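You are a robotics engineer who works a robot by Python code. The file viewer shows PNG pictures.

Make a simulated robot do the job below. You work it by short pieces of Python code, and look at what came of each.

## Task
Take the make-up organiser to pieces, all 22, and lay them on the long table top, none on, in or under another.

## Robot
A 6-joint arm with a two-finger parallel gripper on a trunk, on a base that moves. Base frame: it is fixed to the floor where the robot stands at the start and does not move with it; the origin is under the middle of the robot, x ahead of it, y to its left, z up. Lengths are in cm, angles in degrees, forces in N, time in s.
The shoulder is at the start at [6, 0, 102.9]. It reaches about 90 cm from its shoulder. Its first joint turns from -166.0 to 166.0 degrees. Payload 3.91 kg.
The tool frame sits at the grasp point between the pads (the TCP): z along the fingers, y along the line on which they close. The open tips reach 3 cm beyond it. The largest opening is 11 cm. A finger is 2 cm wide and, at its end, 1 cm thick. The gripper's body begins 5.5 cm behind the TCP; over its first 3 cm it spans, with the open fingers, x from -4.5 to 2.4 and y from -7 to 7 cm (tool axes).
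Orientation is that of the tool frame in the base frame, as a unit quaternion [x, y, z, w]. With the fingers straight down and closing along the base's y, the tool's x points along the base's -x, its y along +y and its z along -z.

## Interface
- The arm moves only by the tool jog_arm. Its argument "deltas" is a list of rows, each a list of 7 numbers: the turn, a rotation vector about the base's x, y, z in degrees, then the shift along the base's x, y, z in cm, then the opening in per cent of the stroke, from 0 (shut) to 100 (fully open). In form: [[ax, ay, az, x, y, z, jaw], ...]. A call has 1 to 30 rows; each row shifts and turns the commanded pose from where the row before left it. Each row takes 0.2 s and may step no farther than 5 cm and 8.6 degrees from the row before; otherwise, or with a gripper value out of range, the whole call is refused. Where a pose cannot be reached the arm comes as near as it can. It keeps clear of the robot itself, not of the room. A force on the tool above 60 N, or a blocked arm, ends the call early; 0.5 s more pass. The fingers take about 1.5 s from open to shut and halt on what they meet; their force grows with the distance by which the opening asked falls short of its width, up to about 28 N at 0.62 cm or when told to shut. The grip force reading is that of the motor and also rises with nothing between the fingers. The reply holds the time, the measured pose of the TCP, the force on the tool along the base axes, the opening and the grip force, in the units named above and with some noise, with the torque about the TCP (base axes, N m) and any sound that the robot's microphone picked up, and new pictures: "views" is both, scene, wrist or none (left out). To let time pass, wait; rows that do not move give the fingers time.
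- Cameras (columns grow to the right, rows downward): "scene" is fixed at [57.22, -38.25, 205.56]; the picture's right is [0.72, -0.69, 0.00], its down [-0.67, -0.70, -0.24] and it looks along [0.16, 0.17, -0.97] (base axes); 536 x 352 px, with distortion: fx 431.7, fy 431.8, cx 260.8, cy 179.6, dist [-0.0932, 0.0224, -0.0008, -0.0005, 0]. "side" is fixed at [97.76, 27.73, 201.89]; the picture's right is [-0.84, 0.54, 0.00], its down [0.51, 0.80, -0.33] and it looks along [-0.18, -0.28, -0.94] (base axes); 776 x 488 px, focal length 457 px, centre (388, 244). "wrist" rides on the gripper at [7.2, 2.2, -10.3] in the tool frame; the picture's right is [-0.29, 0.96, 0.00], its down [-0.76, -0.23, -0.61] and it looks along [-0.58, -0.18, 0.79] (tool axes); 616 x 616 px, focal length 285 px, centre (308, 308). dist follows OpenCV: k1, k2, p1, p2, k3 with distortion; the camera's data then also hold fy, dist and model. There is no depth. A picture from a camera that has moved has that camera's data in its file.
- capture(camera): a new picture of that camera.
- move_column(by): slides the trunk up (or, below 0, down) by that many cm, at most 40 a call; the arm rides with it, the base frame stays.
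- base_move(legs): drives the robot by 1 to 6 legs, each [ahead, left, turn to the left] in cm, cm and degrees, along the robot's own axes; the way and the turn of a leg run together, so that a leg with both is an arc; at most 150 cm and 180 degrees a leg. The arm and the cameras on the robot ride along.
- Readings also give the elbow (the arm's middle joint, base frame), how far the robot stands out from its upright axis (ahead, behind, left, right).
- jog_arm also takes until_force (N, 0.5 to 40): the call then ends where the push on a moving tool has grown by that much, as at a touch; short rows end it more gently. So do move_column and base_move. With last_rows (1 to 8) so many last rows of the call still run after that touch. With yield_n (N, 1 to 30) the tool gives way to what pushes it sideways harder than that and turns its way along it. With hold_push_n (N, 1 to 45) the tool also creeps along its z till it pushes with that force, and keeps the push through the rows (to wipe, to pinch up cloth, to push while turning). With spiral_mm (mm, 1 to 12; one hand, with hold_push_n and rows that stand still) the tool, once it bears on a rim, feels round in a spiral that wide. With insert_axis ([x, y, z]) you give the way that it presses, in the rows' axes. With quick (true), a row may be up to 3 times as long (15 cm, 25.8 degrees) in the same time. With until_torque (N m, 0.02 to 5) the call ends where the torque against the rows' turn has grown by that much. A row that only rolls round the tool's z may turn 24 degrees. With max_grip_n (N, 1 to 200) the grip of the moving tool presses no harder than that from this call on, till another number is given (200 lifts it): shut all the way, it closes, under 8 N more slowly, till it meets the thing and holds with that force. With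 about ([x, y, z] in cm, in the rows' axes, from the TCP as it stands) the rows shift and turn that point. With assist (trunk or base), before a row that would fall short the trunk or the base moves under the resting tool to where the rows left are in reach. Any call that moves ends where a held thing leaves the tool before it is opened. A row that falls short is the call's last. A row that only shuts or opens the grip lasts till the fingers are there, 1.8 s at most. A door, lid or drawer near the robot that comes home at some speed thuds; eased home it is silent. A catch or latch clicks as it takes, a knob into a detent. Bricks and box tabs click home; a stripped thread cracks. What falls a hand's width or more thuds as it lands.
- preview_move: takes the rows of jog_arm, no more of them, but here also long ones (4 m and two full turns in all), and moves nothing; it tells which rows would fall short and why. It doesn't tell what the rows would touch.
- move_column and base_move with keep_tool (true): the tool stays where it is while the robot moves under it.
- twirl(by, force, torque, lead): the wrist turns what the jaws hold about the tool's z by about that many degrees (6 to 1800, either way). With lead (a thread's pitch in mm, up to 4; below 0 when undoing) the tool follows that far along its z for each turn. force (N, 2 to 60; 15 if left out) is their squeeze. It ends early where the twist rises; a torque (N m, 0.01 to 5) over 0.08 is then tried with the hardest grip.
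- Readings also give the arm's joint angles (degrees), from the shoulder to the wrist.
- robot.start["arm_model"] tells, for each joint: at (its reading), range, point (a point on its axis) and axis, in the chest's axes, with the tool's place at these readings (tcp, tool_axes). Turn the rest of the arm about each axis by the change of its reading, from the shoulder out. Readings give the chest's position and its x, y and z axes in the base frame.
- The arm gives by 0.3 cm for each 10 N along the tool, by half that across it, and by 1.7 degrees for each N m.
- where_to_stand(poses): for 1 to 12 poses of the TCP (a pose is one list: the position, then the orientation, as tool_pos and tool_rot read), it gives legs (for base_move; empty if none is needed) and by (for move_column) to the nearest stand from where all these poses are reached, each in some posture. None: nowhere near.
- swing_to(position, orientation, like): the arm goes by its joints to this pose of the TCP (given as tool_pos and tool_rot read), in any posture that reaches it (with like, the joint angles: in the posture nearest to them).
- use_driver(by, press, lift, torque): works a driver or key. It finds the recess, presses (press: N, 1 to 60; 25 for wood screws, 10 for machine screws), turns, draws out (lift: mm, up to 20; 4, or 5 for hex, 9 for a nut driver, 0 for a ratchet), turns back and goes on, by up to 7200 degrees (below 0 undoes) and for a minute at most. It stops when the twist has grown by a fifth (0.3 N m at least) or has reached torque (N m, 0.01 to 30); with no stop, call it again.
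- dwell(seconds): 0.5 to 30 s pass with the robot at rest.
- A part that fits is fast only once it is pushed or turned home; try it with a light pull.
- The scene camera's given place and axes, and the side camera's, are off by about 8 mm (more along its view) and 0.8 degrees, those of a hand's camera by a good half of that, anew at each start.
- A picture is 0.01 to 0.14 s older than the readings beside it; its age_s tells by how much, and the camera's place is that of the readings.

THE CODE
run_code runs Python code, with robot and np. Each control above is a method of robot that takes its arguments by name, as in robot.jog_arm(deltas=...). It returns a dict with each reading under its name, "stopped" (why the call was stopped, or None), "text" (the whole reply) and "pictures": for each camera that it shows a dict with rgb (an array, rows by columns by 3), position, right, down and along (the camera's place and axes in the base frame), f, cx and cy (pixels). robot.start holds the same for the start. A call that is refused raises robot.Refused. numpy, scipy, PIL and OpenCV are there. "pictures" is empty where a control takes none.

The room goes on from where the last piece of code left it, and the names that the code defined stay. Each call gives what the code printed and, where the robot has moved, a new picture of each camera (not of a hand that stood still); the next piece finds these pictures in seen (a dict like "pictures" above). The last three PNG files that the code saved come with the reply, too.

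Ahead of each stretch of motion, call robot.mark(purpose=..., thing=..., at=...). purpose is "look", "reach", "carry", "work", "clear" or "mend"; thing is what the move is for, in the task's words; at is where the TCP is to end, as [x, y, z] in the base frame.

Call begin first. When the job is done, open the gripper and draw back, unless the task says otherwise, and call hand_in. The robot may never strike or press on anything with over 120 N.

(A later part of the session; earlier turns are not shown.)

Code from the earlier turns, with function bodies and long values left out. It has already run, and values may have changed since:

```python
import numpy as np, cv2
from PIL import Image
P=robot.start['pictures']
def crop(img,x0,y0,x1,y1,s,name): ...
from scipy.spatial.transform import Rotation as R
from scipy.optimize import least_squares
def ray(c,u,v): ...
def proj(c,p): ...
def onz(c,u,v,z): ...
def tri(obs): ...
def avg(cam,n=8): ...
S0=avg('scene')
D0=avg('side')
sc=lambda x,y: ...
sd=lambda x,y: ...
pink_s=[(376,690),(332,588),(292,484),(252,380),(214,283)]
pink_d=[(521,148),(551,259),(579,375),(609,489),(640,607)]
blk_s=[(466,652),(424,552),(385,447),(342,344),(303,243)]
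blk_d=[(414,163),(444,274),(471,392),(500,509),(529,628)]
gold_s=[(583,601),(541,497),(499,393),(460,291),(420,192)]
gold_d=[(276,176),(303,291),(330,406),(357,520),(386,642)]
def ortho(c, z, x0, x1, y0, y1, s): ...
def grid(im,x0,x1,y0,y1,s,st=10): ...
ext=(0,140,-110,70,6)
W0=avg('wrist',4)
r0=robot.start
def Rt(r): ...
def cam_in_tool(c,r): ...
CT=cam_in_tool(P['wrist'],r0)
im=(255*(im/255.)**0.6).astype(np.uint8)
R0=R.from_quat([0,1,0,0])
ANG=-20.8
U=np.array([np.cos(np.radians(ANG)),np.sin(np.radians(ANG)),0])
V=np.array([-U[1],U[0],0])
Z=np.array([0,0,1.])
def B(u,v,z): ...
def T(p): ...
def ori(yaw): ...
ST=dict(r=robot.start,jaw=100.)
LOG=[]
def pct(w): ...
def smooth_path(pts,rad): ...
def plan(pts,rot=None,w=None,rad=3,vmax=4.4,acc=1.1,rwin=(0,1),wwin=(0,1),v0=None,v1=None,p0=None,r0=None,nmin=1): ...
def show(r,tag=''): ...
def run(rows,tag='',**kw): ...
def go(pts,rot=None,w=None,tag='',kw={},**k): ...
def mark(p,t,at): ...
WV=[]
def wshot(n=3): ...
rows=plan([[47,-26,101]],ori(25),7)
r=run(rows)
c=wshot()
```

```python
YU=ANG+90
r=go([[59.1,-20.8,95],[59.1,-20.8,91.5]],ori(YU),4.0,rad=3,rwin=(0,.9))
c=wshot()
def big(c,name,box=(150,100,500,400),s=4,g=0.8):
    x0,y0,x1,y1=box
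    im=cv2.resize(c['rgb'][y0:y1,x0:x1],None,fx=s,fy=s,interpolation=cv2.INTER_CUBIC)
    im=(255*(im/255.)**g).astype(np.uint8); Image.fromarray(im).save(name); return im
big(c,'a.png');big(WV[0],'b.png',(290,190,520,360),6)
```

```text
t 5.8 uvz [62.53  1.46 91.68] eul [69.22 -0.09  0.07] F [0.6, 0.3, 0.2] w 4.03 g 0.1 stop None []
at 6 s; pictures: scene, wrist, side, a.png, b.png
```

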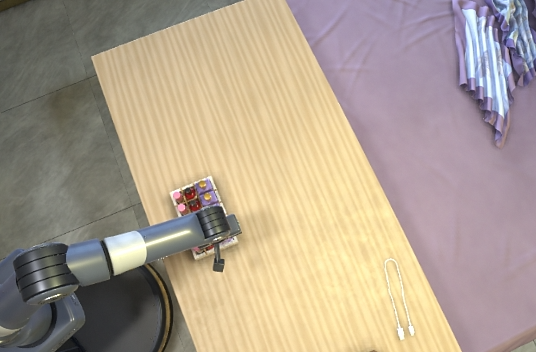

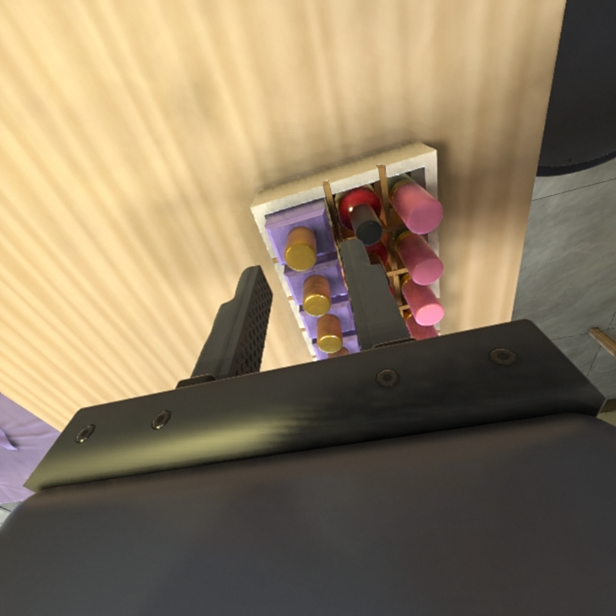

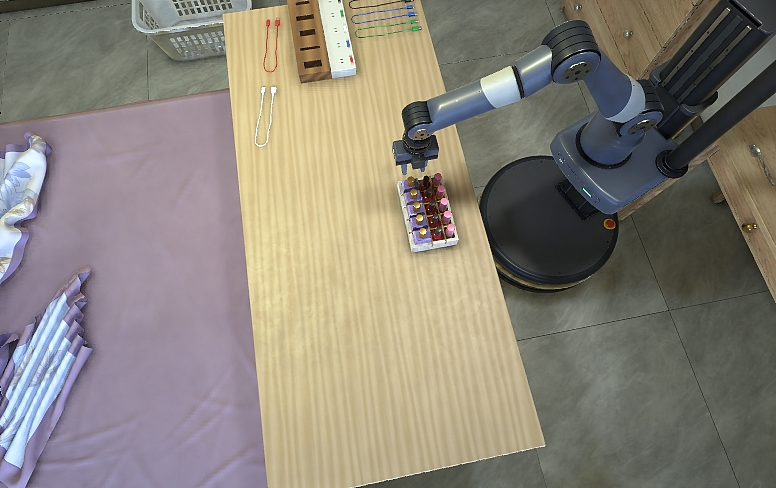

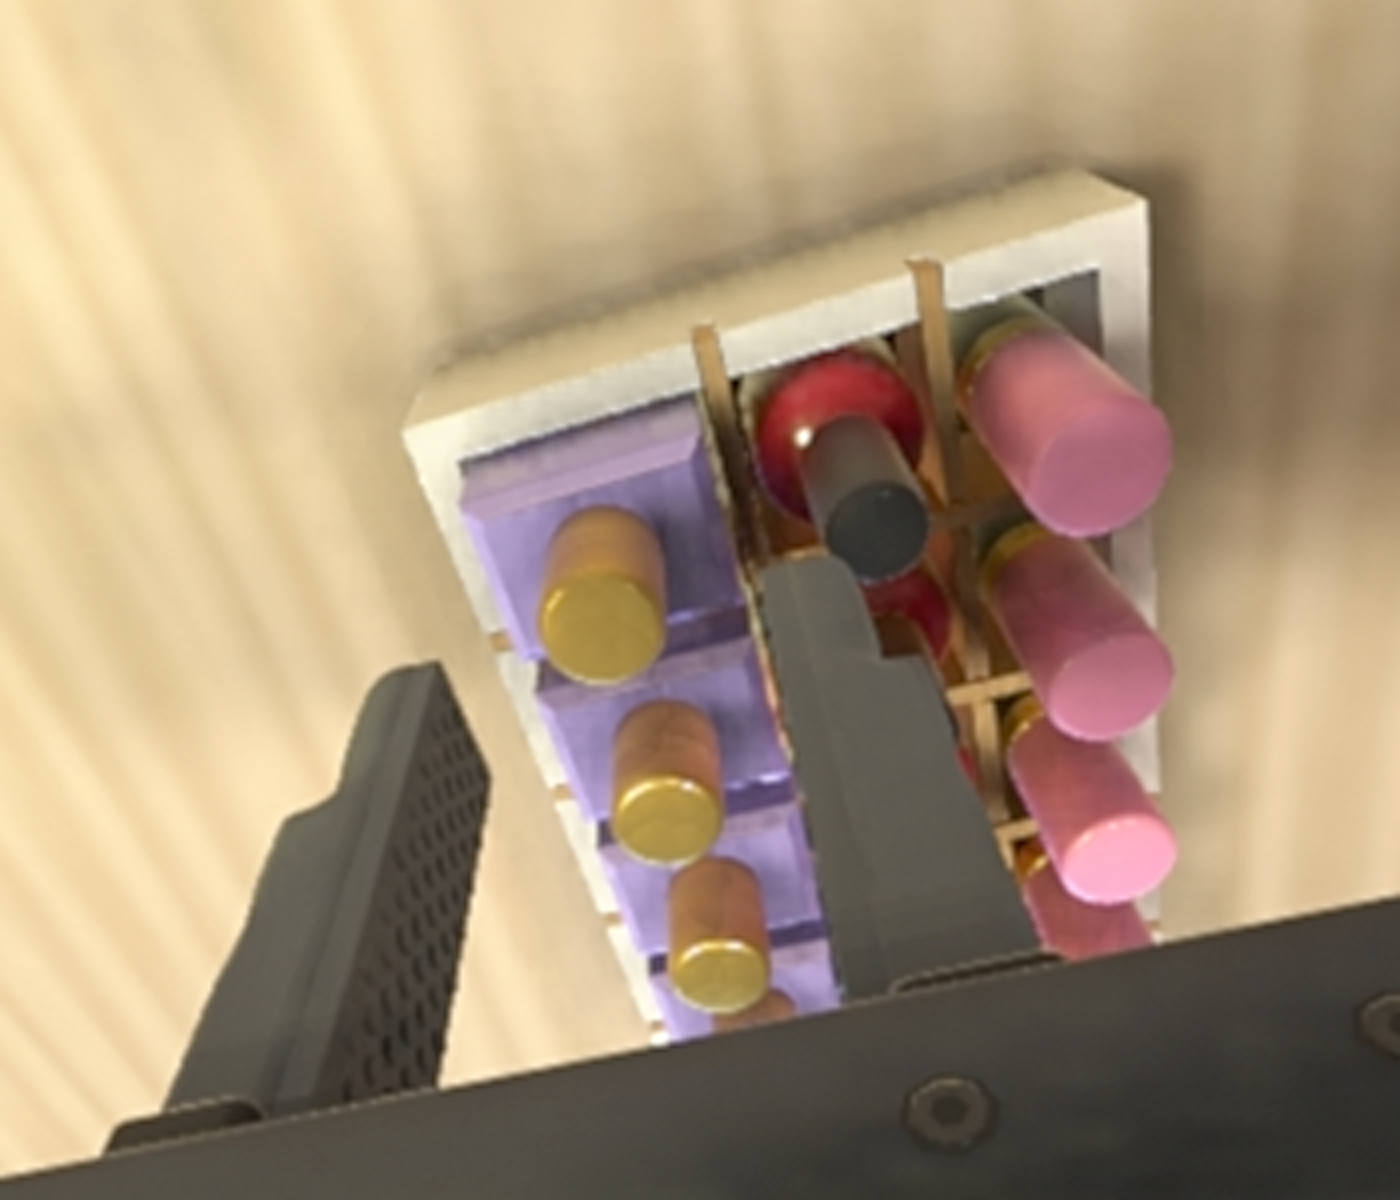

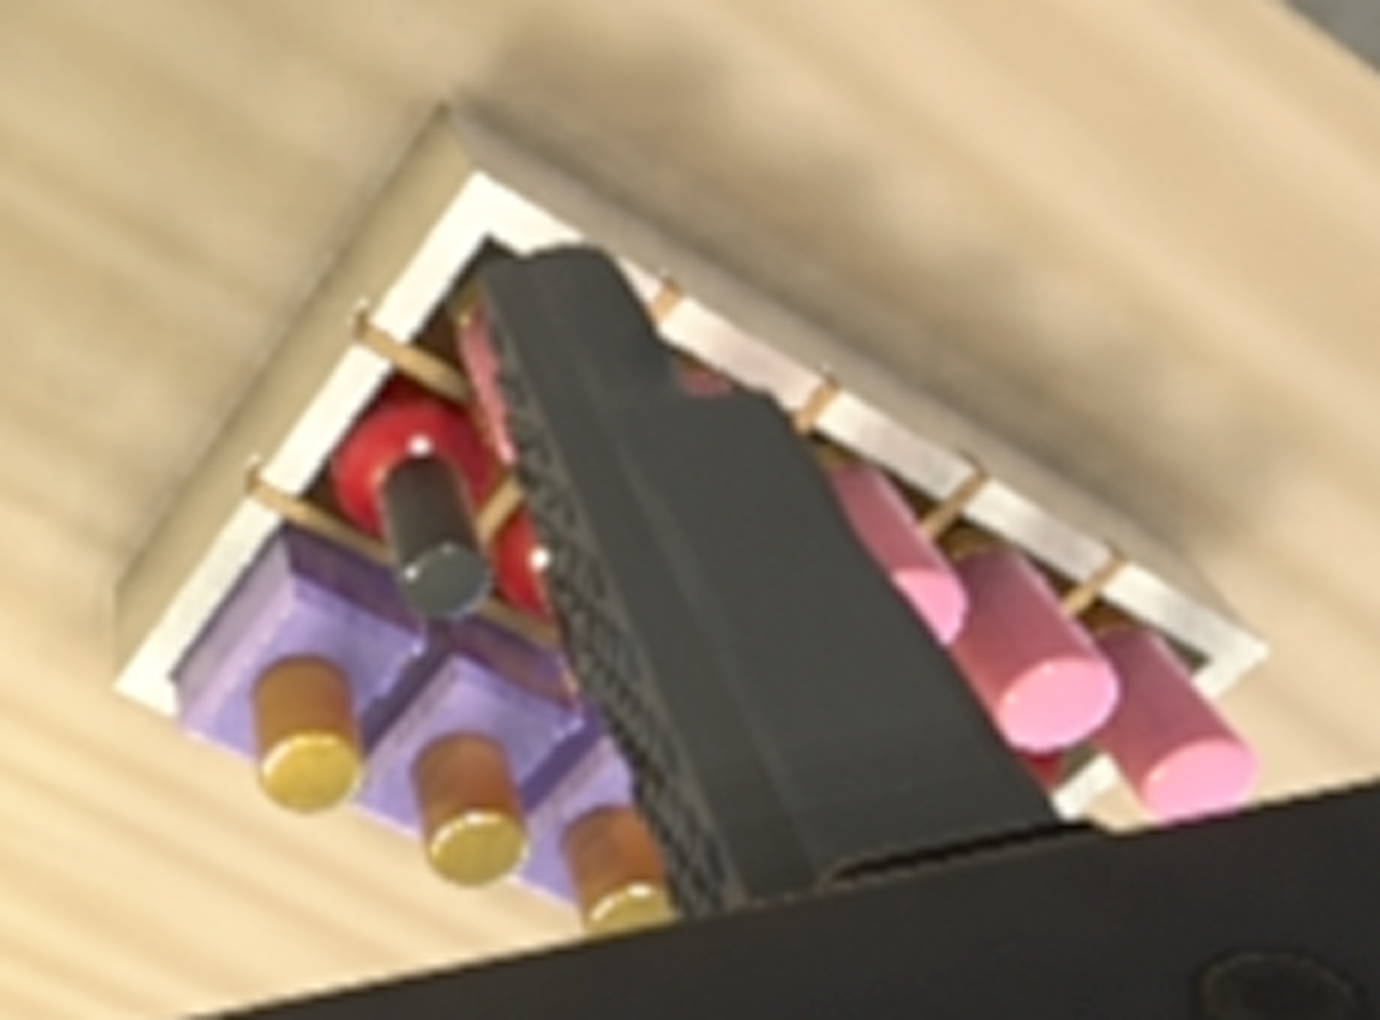

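```python
def px(x0,y0,s): return lambda x,y:(x0+(x+.5)/s-.5,y0+(y+.5)/s-.5)
W0['tp']=np.array(robot.start['tool_pos']);W0['tr']=Rt(robot.start)
views={'S':S0,'D':D0,'W0':W0,'W1':WV[0],'W2':WV[1]}
OBS=[]
fs=px(150,160,8); fd=px(380,160,9); f0=px(390,240,5); f1=px(290,190,6); f2=px(150,100,4)
for n,a,b in [('p',pink_s,pink_d),('b',blk_s,blk_d),('g',gold_s,gold_d)]:
    for i,(s,d) in enumerate(zip(a,b)):
        OBS+= [('S',f'{n}{i+1}',fs(*s)),('D',f'{n}{i+1}',fd(*d))]
for n,s,d in [('NR',(362,795),(556,120)),('FR',(706,652),(157,190)),('NL',(156,260),(708,712))]:
    OBS+=[('S',n,fs(*s)),('D',n,fd(*d))]
for n,p in dict(g1=(309,771),g2=(475,847),b1=(446,580),p4=(1058,703),p5=(1198,783),NR=(480,172),FR=(114,686),NL=(1270,650),NRb=(444,102),FRb=(116,592)).items(): OBS.append(('W1',n,f1(*p)))
for n,p in dict(g1=(602,627),g2=(668,820),g3=(720,975),b1=(877,531),p1=(1100,465),p2=(1110,685),p3=(1118,858),NR=(1147,201),FR=(402,433),NRb=(1078,167),FRb=(437,368)).items(): OBS.append(('W2',n,f2(*p)))
for n,p in dict(NL=(965,295),FRb=(107,492)).items(): OBS.append(('W0',n,f0(*p)))
OBS+=[('S','TC',(91.5,56)),('D','TC',(545,446))]
h0=px(50,200,2); h1=px(0,0,2)
FO=[(4.03,1,1,f2(763,570)),(4.03,-1,1,f2(440,661)),(4.03,-1,-1,f2(491,778)),(6.97,-1,1,h1(467,545)),(6.97,-1,-1,h1(497,601)),(6.97,1,1,f1(484,262)),(11.02,-1,1,h0(298,163)),(11.02,-1,-1,h0(331,217)),(11.02,1,1,h0(728,47))]
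CTn=dict(CT); CTn['position']=np.array([7.2,2.2,-10.3])
def adj(c,x,local=False):
    d=dict(c); Mx=np.stack([c['right'],c['down'],c['along']],1)
    d['position']=c['position']+Mx@x[:3]; M2=Mx@R.from_rotvec(x[3:6],degrees=True).as_matrix()
    d['right'],d['down'],d['along']=M2.T; return d
def bundle():
    names=sorted({o[1] for o in OBS}); wn=[k for k in views if k[0]=='W']
    X0=np.array([tri([(views[v],*p) for v,n2,p in OBS if n2==n])[0] for n in names])
    def unpack(x):
        cams={'S':adj(S0,x[6:12]),'D':adj(D0,x[12:18])}
        for i,k in enumerate(wn): cams[k]=adj(adj(views[k],x[:6]),x[21+6*i:27+6*i])
        return cams,dict(zip(names,x[21+6*len(wn):].reshape(-1,3)))
    def res(x):
        cams,pt=unpack(x); r=[]
        for v,n,p in OBS: r+=list((proj(cams[v],pt[n])[0]-p)/(0.5 if v[0]=='W' else 0.4))
        ct=adj(CTn,x[:6])
        for w,sy,sx,p in FO: r+=list((proj(ct,[sx*(1+x[18]),sy*(w/2+x[19]),3+x[20]])[0]-p)/0.7)
        r+=list(x[:3]/.3)+list(x[3:6]/.4)+list(x[6:9]/.7)+list(x[9:12]/.6)+list(x[12:15]/.7)+list(x[15:18]/.6)+[x[18]/.1,x[19]/.15,x[20]/.1]
        r+=list((x[21:21+6*len(wn)].reshape(-1,6)/np.array([.06,.06,.06,.1,.1,.1])).ravel())
        return np.array(r)
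    s=least_squares(res,np.r_[np.zeros(21+6*len(wn)),X0.ravel()])
    cams,pt=unpack(s.x)
    print('rms',np.sqrt(np.mean(s.fun**2)),'wrist',s.x[:6],'S',s.x[6:12],'D',s.x[12:18],'fing',s.x[18:21])
    cov=np.linalg.inv(s.jac.T@s.jac); sd_=np.sqrt(np.diag(cov))[21+6*len(wn):].reshape(-1,3)
    for n,e in zip(names,sd_): print(n,T(pt[n]),e)
    return s.x,cams,pt
XB,CAM,PT=bundle()
```

```text
rms 0.3823464292130663 wrist [ 0.15 -0.04  0.25  0.16  0.13 -0.  ] S [ 0.06 -0.15  0.02  0.55  0.01  0.33] D [ 0.07 -0.3   0.24 -0.   -0.01 -0.13] fing [-0.05  0.12 -0.03]
FR [66.28 -0.13 80.51] [0.11 0.09 0.24]
FRb [65.99 -0.25 77.14] [0.14 0.09 0.32]
NL [53.17 21.17 80.65] [0.12 0.14 0.24]
NR [52.99 -0.04 80.51] [0.08 0.08 0.21]
NRb [52.98 -0.07 76.76] [0.09 0.09 0.25]
TC [44.46 78.02 75.9 ] [0.36 0.47 0.81]
b1 [58.59  2.5  84.5 ] [0.08 0.09 0.2 ]
b2 [58.56  6.45 84.43] [0.12 0.12 0.33]
b3 [58.65 10.52 84.28] [0.13 0.13 0.33]
b4 [58.65 14.58 84.35] [0.13 0.13 0.33]
b5 [58.71 18.6  84.37] [0.14 0.14 0.34]
g1 [63.13  2.44 85.26] [0.1  0.08 0.2 ]
g2 [63.17  6.46 85.23] [0.1  0.1  0.19]
g3 [63.21 10.51 85.23] [0.11 0.12 0.19]
g4 [63.26 14.46 85.37] [0.13 0.14 0.32]
g5 [63.27 18.46 85.18] [0.14 0.14 0.33]
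p1 [55.09  2.54 84.24] [0.08 0.11 0.23]
p2 [55.12  6.57 84.29] [0.08 0.12 0.21]
p3 [55.15 10.61 84.27] [0.09 0.13 0.2 ]
p4 [55.2  14.63 84.42] [0.11 0.12 0.21]
p5 [55.24 18.58 84.47] [0.11 0.13 0.22]
at 6 s; pictures: none, as the robot has not moved
```

```python
def circ(c,ctr,rad,n=40):
    t=np.linspace(0,2*np.pi,n); return proj(c,np.array(ctr)+rad*np.stack([np.cos(t),np.sin(t),0*t],1))
def draw(im,pts,box,s,col=(0,255,0),closed=False):
    q=((np.array(pts)-np.array(box[:2])+.5)*s-.5)
    cv2.polylines(im,[(q*16).astype(np.int32)],closed,col,1,cv2.LINE_AA,4)
box=(230,120,470,370);s=5
c=CAM['W2']; im=big(c,'a.png',box,s)
for n,rad,h in [('g1',1.0,2.3),('g2',1.0,2.3),('g3',1,2.3),('b1',.85,3.3),('p1',1.15,4),('p2',1.15,4),('p3',1.15,4)]:
    draw(im,circ(c,PT[n],rad),box,s); draw(im,circ(c,PT[n]-Z*h,rad),box,s,(0,0,255))
Image.fromarray(im).save('a.png')
box=(290,190,520,360);s=6
c=CAM['W1']; im=big(c,'b.png',box,s)
for n,rad,h in [('g1',1.0,2.3),('g2',1.0,2.3),('g3',1,2.3),('b1',.85,3.3),('p4',1.15,4),('p5',1.15,4)]:
    draw(im,circ(c,PT[n],rad),box,s); draw(im,circ(c,PT[n]-Z*h,rad),box,s,(0,0,255))
Image.fromarray(im).save('b.png')
for n in ['g1','g2','b1','NR','FR','NRb']:
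    print(n,[ (T(a),b) for a,b in [tri([(views[v],*p) for v,n2,p in OBS if n2==n and v[0]=='W'])]])
```

```text
g1 [(array([63.22,  2.16, 85.71]), [0.04, 0.04])]
g2 [(array([63.24,  6.08, 85.77]), [0.03, 0.03])]
b1 [(array([58.73,  2.28, 84.87]), [0.01, 0.01])]
NR [(array([53.16, -0.18, 80.74]), [0.0, 0.0])]
FR [(array([66.41, -0.33, 80.84]), [0.08, 0.08])]
NRb [(array([53.15, -0.24, 77.02]), [0.05, 0.05])]
at 6 s; pictures: a.png, b.png
```

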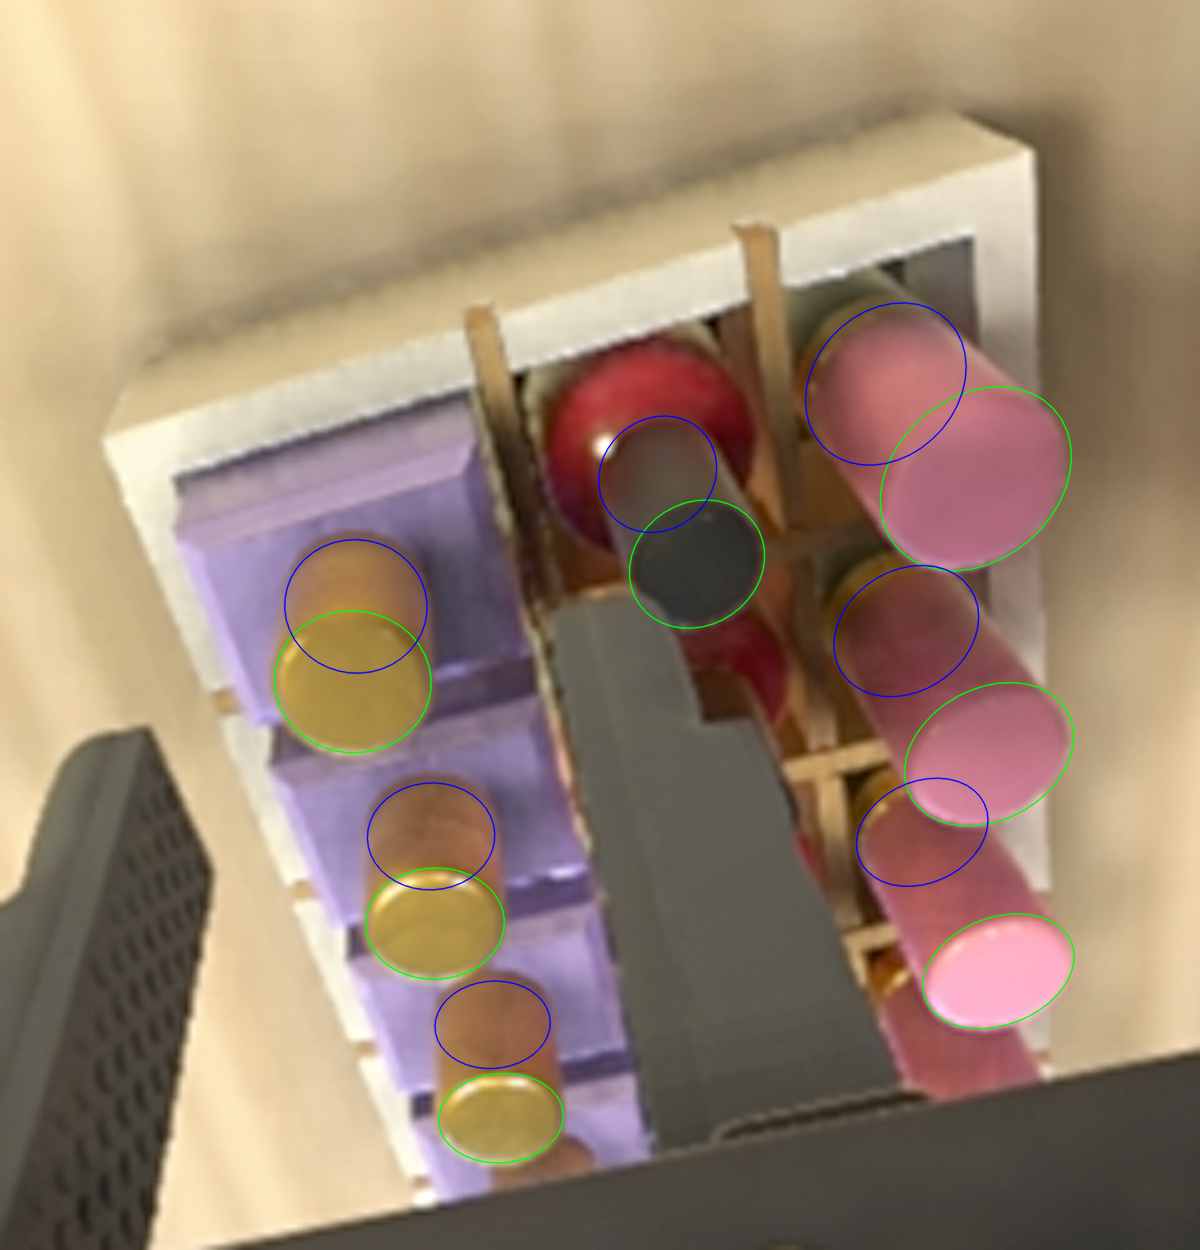

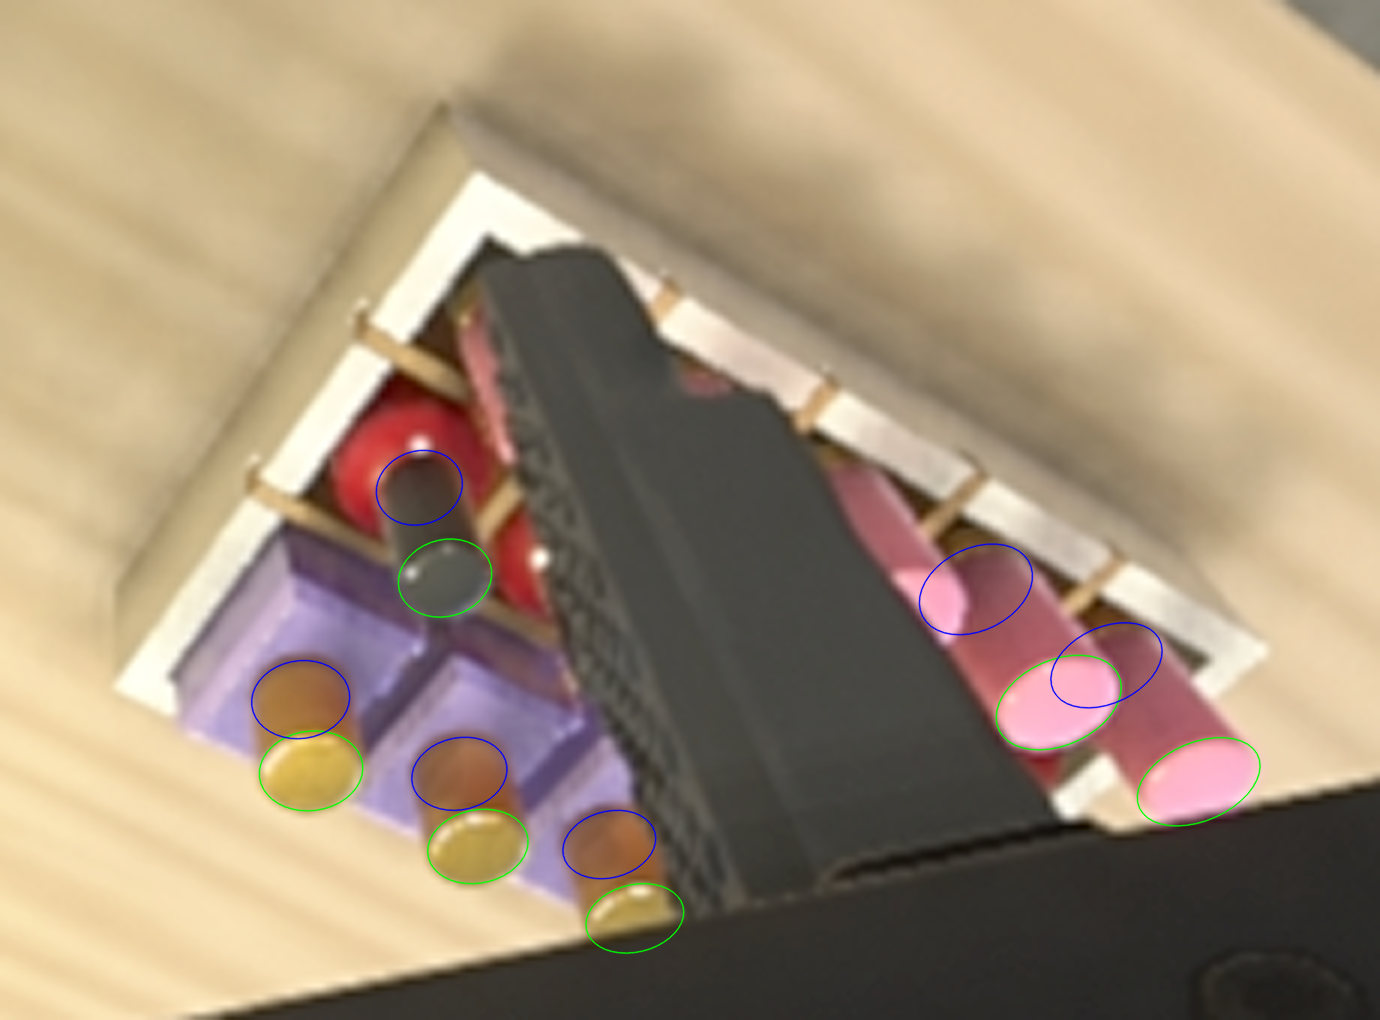

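```python
YU=68.7
g1=PT['g1'].copy(); g1[2]=86.5
mark('reach','perfume bottle 1',g1)
r=go([g1+Z*2.6,g1],ori(YU),3.6,rad=1.5,acc=.8,rwin=(0,.5),wwin=(0,.5))
c=wshot(); big(c,'a.png',(200,150,480,400),4)
```

```text
t 7.1 uvz [62.95  2.53 86.43] eul [68.65  0.19  0.28] F [-0.3, 0.1, 0.1] w 3.59 g 0.0 stop None []
at 7 s; pictures: scene, wrist, side, a.png
```

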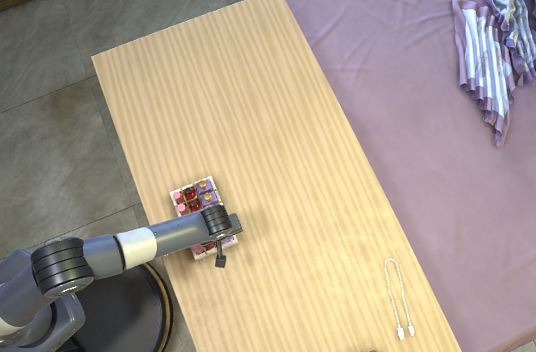

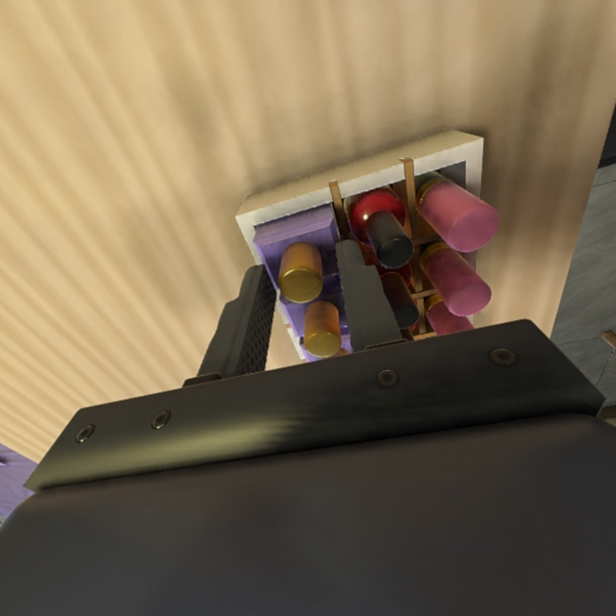

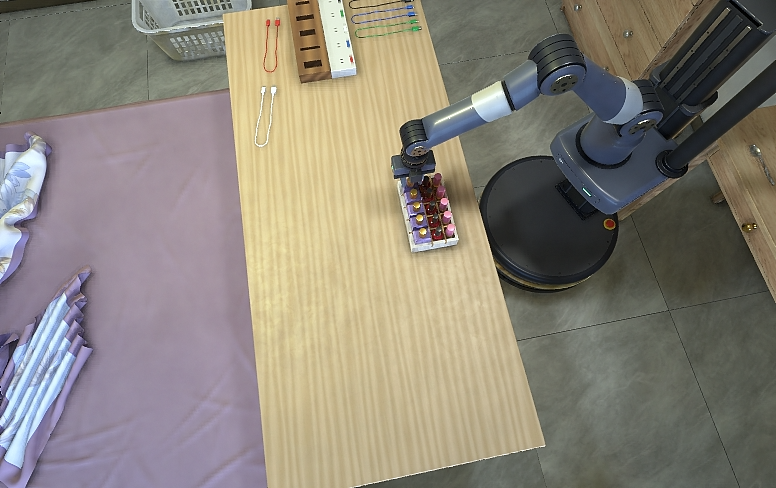

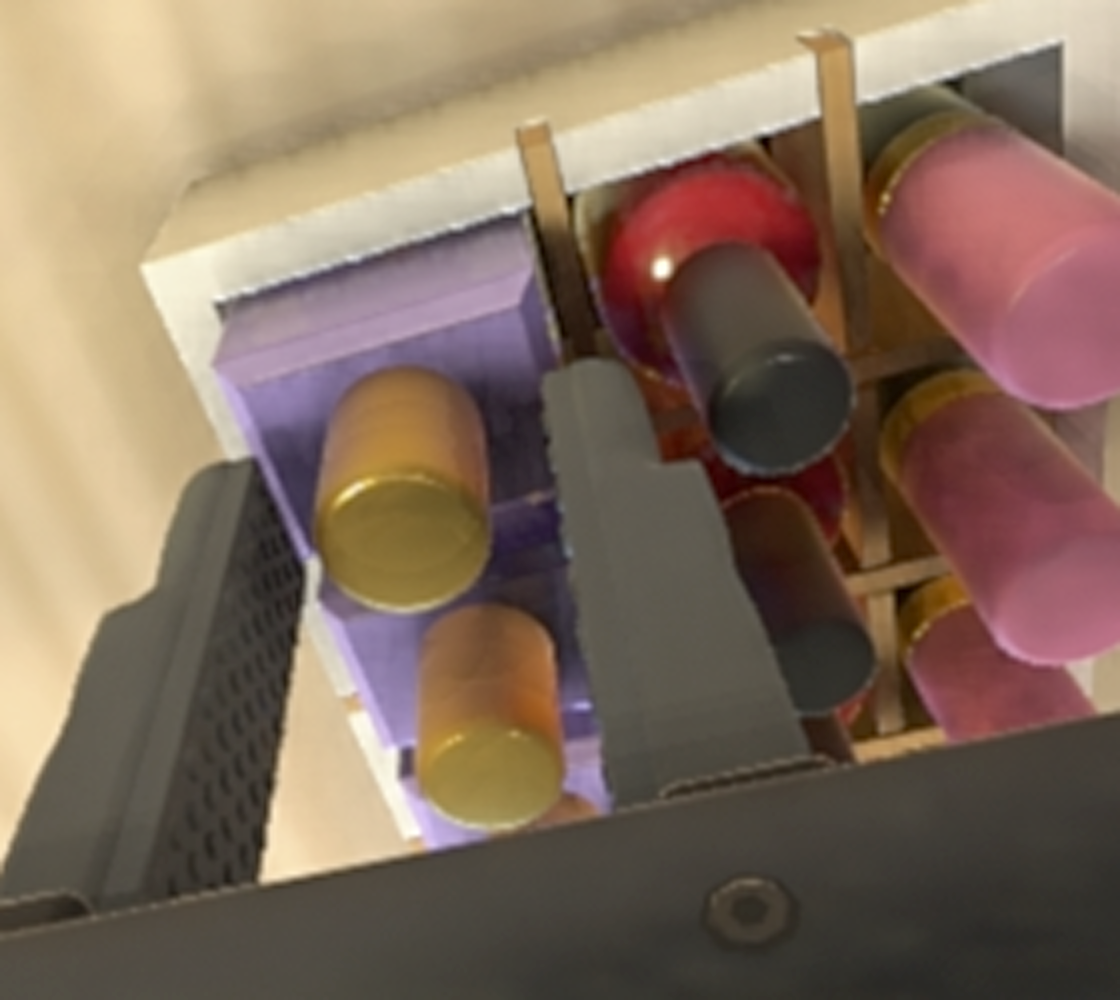

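```python
views['W3']=WV[2]; f3=px(200,150,4)
for n,p in dict(g1=(403,541),g2=(490,778),b1=(781,407),FR=(140,264),FRb=(190,183)).items(): OBS.append(('W3',n,f3(*p)))
FO+=[(3.59,1,1,f3(544,376)),(3.59,-1,1,f3(254,458))]
XB,CAM,PT=bundle()
for c in WV: print(T(c['tp']), T(c['position']-c['tr'].apply(CTn['position'])))
```

```text
rms 0.4013642697665227 wrist [ 0.18 -0.04  0.27  0.16  0.02  0.  ] S [ 0.03 -0.15  0.11  0.52  0.06  0.41] D [ 0.06 -0.34  0.31  0.01 -0.04 -0.02] fing [-0.05  0.12 -0.03]
FR [66.3 -0.2 80.5] [0.09 0.07 0.21]
FRb [66.07 -0.3  77.09] [0.11 0.07 0.29]
NL [53.23 21.1  80.61] [0.11 0.13 0.21]
NR [53.03 -0.08 80.51] [0.07 0.07 0.19]
NRb [53.02 -0.12 76.75] [0.07 0.08 0.22]
TC [44.6  77.96 75.8 ] [0.35 0.46 0.8 ]
b1 [58.62  2.44 84.5 ] [0.06 0.07 0.17]
b2 [58.6   6.39 84.42] [0.11 0.11 0.31]
b3 [58.69 10.46 84.28] [0.11 0.12 0.31]
b4 [58.7  14.52 84.34] [0.12 0.12 0.32]
b5 [58.76 18.54 84.35] [0.13 0.13 0.32]
g1 [63.15  2.39 85.29] [0.08 0.07 0.17]
g2 [63.21  6.4  85.26] [0.08 0.09 0.16]
g3 [63.24 10.44 85.23] [0.09 0.1  0.18]
g4 [63.3  14.39 85.36] [0.12 0.12 0.31]
g5 [63.32 18.39 85.16] [0.12 0.13 0.32]
p1 [55.12  2.49 84.25] [0.06 0.1  0.21]
p2 [55.16  6.51 84.28] [0.07 0.11 0.19]
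p3 [55.19 10.56 84.26] [0.07 0.12 0.18]
p4 [55.25 14.57 84.4 ] [0.09 0.11 0.19]
p5 [55.29 18.52 84.45] [0.1  0.12 0.2 ]
[ 53.2   -7.73 100.89] [ 53.23  -7.72 100.91]
[62.53  1.46 91.68] [62.56  1.56 91.66]
[62.95  2.53 86.43] [63.07  2.61 86.43]
at 7 s; pictures: none, as the robot has not moved
```

```python
def grip(**kw): return run([[0,0,0,0,0,0,0]],'grip',**kw)
def jaw(w,**kw): return run([[0,0,0,0,0,0,pct(w)]],'jaw',**kw)
def pos(): return np.array(ST['r']['tool_pos'],float)
r=grip(max_grip_n=18)
print(r['text'])
if 1.6<r['width']<2.4:
    dst=B(62.5,-30,86.6)
    mark('carry','perfume bottle 1',dst)
    p=pos()
    r=go([p+Z*5],acc=.7,tag='lift')
c=wshot(); big(c,'a.png',(200,150,480,400),4)
```

```text
grip t 8.3 uvz [63.21  2.52 86.45] eul [68.81  0.29  0.22] F [0.2, 0.4, -0.1] w 2.04 g 16.6 stop None []
t: 8.3
tool_pos: [59.99, -20.09, 86.45]
tool_rot: [-0.565, 0.825, 0.003, -0.001]
contact_force: [0.2, 0.4, -0.1]
mean force: [0.13, 0.1, 0.18]
torque: [0.06, -0.04, 0.0]
width: 2.04
grip_force: 16.6
joint angles: [20.4, 57.3, 0.0, 60.0, 0.0, 63.1, -89.2]
elbow: [33.12, -10.5, 125.25]
joints allow a turn about the tool's z of: [260.0, -80.0]
trunk travel left (down, up): [-46.9, 12.1]
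robot x, y, heading: [-0.05, -0.19, 0.1]
stands out: [66.0, 29.6, 29.6, 29.6]
chest position: [0.08, -0.04, 102.92]
chest axes: [[1.0, 0.0, -0.0011], [0.0, 1.0, 0.0001], [0.0011, -0.0001, 1.0]]
lift t 9.8 uvz [63.09  2.58 91.5 ] eul [68.65  0.29  0.22] F [-0.2, 0.2, -0.7] w 2.03 g 16.3 stop None []
at 10 s; pictures: scene, wrist, side, a.png
```

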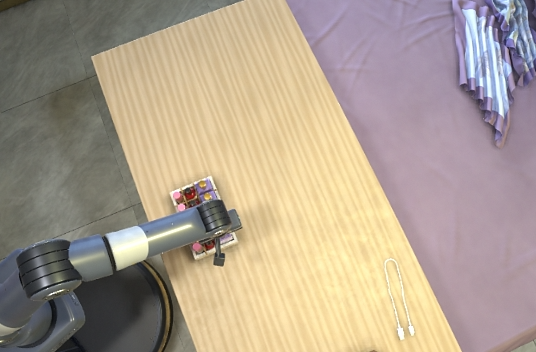

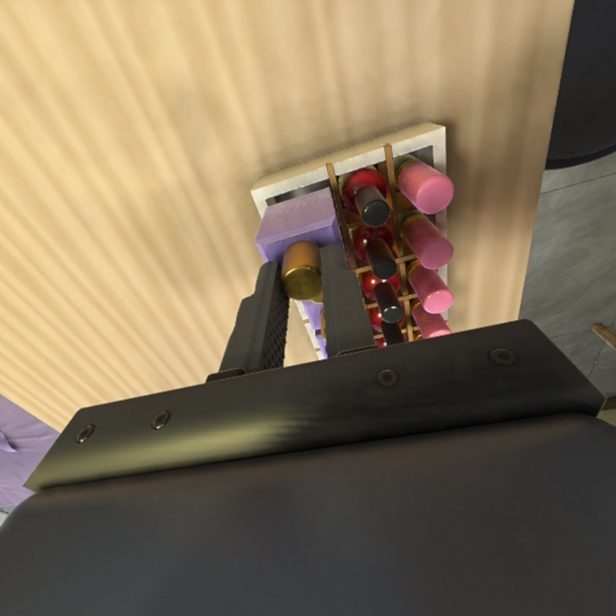

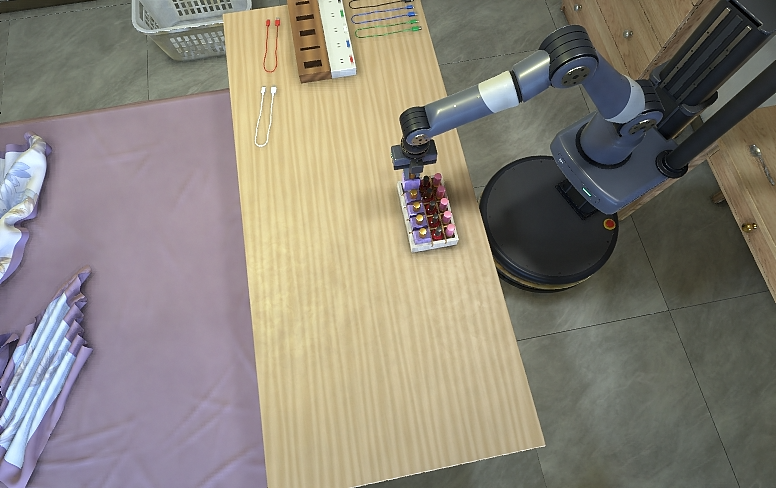

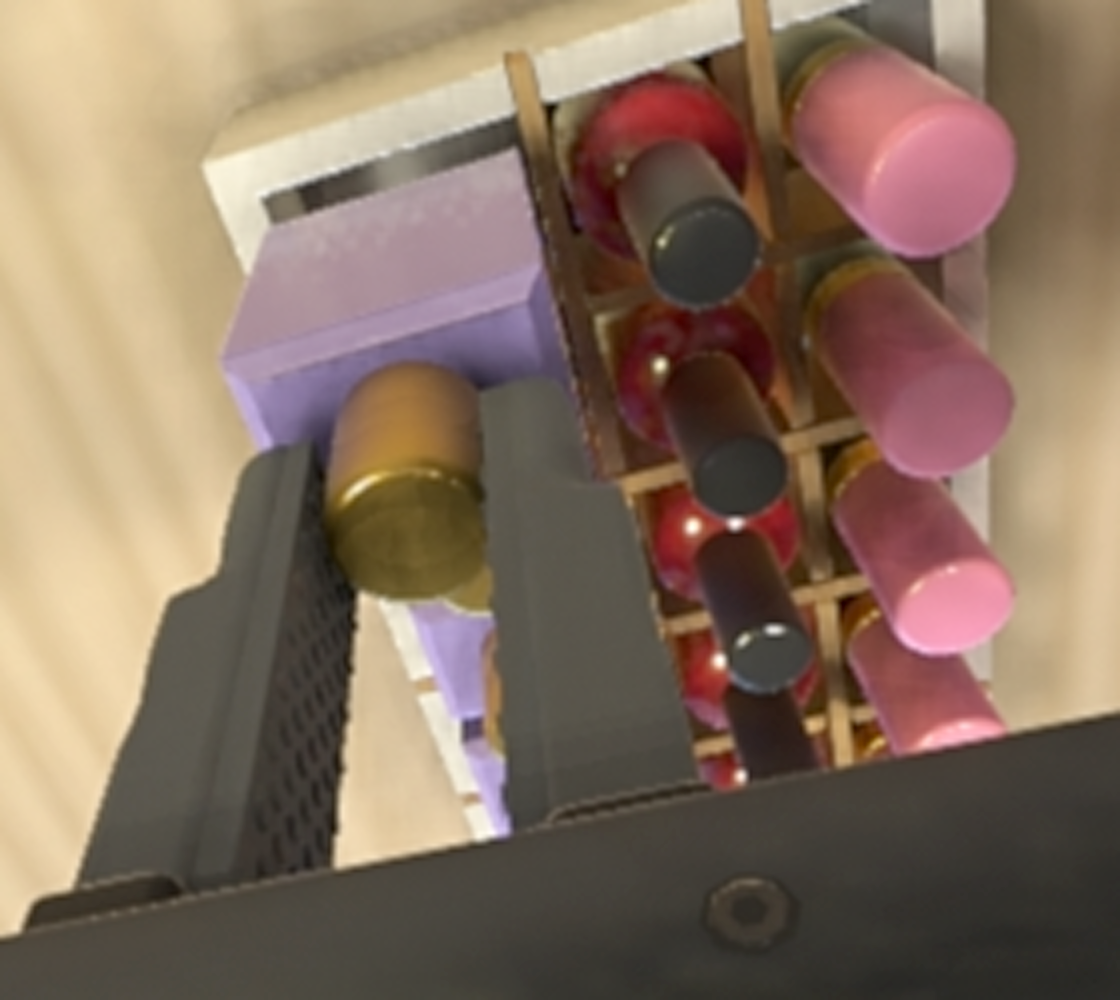

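```python
dst=B(62.5,-30,86.9)
r=go([B(63.0,-3,92.8),dst+Z*5,dst],ori(YU),rad=3,tag='carry')
r=run([[0,0,0,0,0,-.2,0]]*12,'touch',until_force=2.5)
print(r['text'])
```

```text
carry t 13.1 uvz [ 62.25 -29.95  86.98] eul [68.81  0.   -0.  ] F [0.2, 0.3, -1.2] w 2.03 g 16.3 stop None []
touch t 15.2 uvz [ 62.43 -29.82  85.76] eul [68.81  0.   -0.  ] F [0.5, -0.3, -0.4] w 2.03 g 16.0 stop stopped in row 8: the force on the tool changed by as much as was asked; the commanded pose now lies on the row's line, as far along as the tool got []
t: 15.2
tool_pos: [47.77, -50.04, 85.76]
tool_rot: [-0.565, 0.825, 0.0, 0.0]
contact_force: [0.5, -0.3, -0.4]
torque: [0.03, 0.04, -0.03]
width: 2.03
grip_force: 16.0
joint angles: [50.1, 70.9, 0.0, 33.7, 0.0, 75.3, -118.9]
elbow: [27.18, -25.66, 117.64]
joints allow a turn about the tool's z of: [290.0, -50.0]
trunk travel left (down, up): [-46.9, 12.1]
robot x, y, heading: [-0.05, -0.19, 0.1]
stands out: [53.9, 29.6, 29.6, 58.6]
chest position: [0.03, -0.04, 102.93]
chest axes: [[1.0, 0.0, -0.0008], [0.0, 1.0, 0.0009], [0.0008, -0.0009, 1.0]]
stopped in row 8: the force on the tool changed by as much as was asked; the commanded pose now lies on the row's line, as far along as the tool got
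at 15 s; pictures: scene, wrist, side
```

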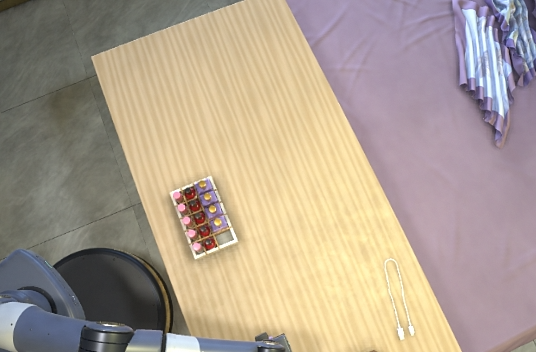

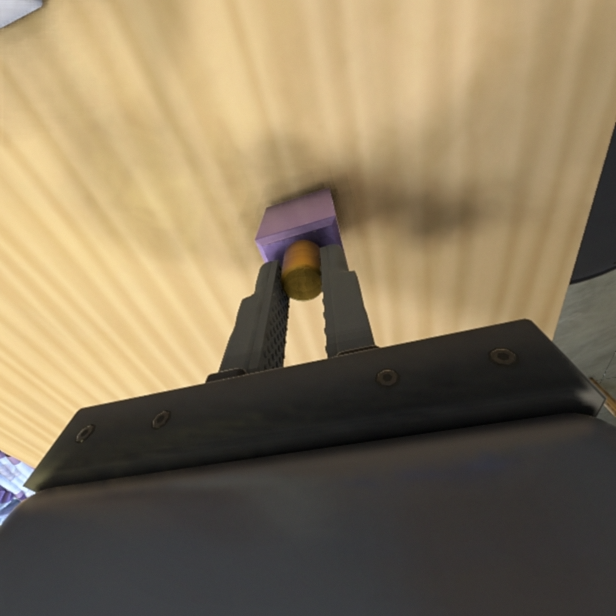

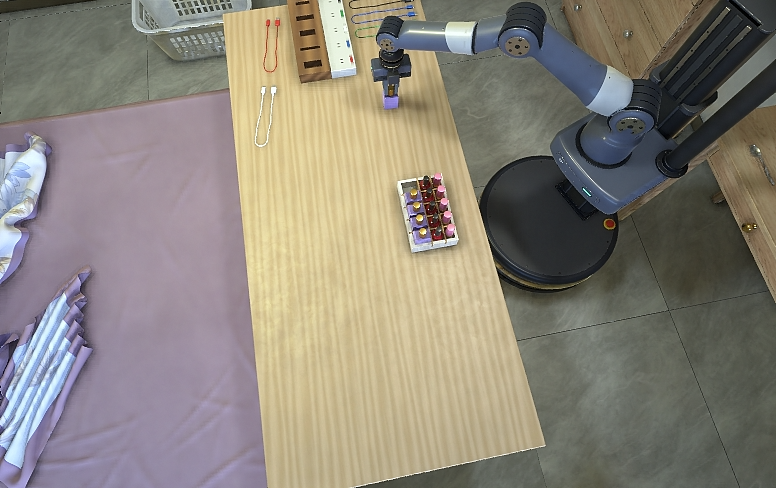

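```python
L=[robot.capture(camera='wrist')['pictures']['wrist'] for i in range(5)]
for l in L: print(np.round(l['position'],3).tolist(),np.round(l['along'],4).tolist())
def campose():
    c=robot.capture(camera='wrist')['pictures']['wrist']; return c
for c in WV: print(cam_in_tool(c,dict(tool_rot=c['tr'].as_quat(),tool_pos=c['tp']))['position'])
print(cam_in_tool(L[0],ST['r'])['position'])
```

```text
[43.26, -55.97, 96.05] [0.3767, 0.4779, -0.7935]
[43.26, -55.97, 96.05] [0.3767, 0.4779, -0.7935]
[43.26, -55.97, 96.05] [0.3767, 0.4779, -0.7935]
[43.26, -55.97, 96.05] [0.3767, 0.4779, -0.7935]
[43.26, -55.97, 96.05] [0.3767, 0.4779, -0.7935]
[  7.17   2.18 -10.32]
[  7.1    2.17 -10.28]
[  7.11   2.08 -10.3 ]
[  7.11   2.19 -10.23]
[  7.16   2.06 -10.29]
at 15 s; pictures: none, as the robot has not moved
```

```python
CTp=np.array([7.16,2.18,-10.29])
MT=np.stack([CT['right'],CT['down'],CT['along']],1)
Ms=[]
for c in WV: 
    q=cam_in_tool(c,dict(tool_rot=c['tr'].as_quat(),tool_pos=c['tp'])); Ms.append(np.stack([q['right'],q['down'],q['along']],1))
RCT=R.from_matrix(np.array(Ms+[MT])).mean()
def now():
    c=robot.capture(camera='wrist')['pictures']['wrist']
    rt=R.from_matrix(np.stack([c['right'],c['down'],c['along']],1))*RCT.inv()
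    return c['position']-rt.apply(CTp),rt
def go(pts,rot=None,w=None,tag='',kw={},**k):
    p,rt=now(); r=run(plan(pts,rot,w,p0=p,r0=rt,**k),tag,**kw)
    p,rt=now(); print('    err',T(p-np.array(pts[-1]))); return r
def pos(): return now()[0]
def wcam(n=2): return adj(wshot(n),XB[:6])
mark('clear','perfume bottle 1',pos()+Z*4)
jaw(3.6)
g=PT['g2'].copy(); g[2]=86.5
mark('reach','perfume bottle 2',g)
p=pos()
r=go([p+Z*6.5,g+Z*6,g],ori(YU),rad=[(3,4),(4,2.8)],tag='reach',v1=.8)
c=wcam(); box=(200,150,480,400); im=big(c,'a.png',box,4); draw(im,circ(c,PT['g2'],1.03),box,4); Image.fromarray(im).save('a.png')
```

```text
jaw t 15.7 uvz [ 62.49 -29.92  85.71] eul [68.81  0.06  0.09] F [0.9, 0.6, 0.4] w 3.6 g 0.0 stop None []
reach t 19.2 uvz [63.32  6.37 86.28] eul [68.81  0.19 -0.13] F [0.1, -0.3, -0.4] w 3.6 g 0.0 stop None []
    err [ 0.08 -0.09 -0.1 ]
at 19 s; pictures: scene, wrist, side, a.png
```

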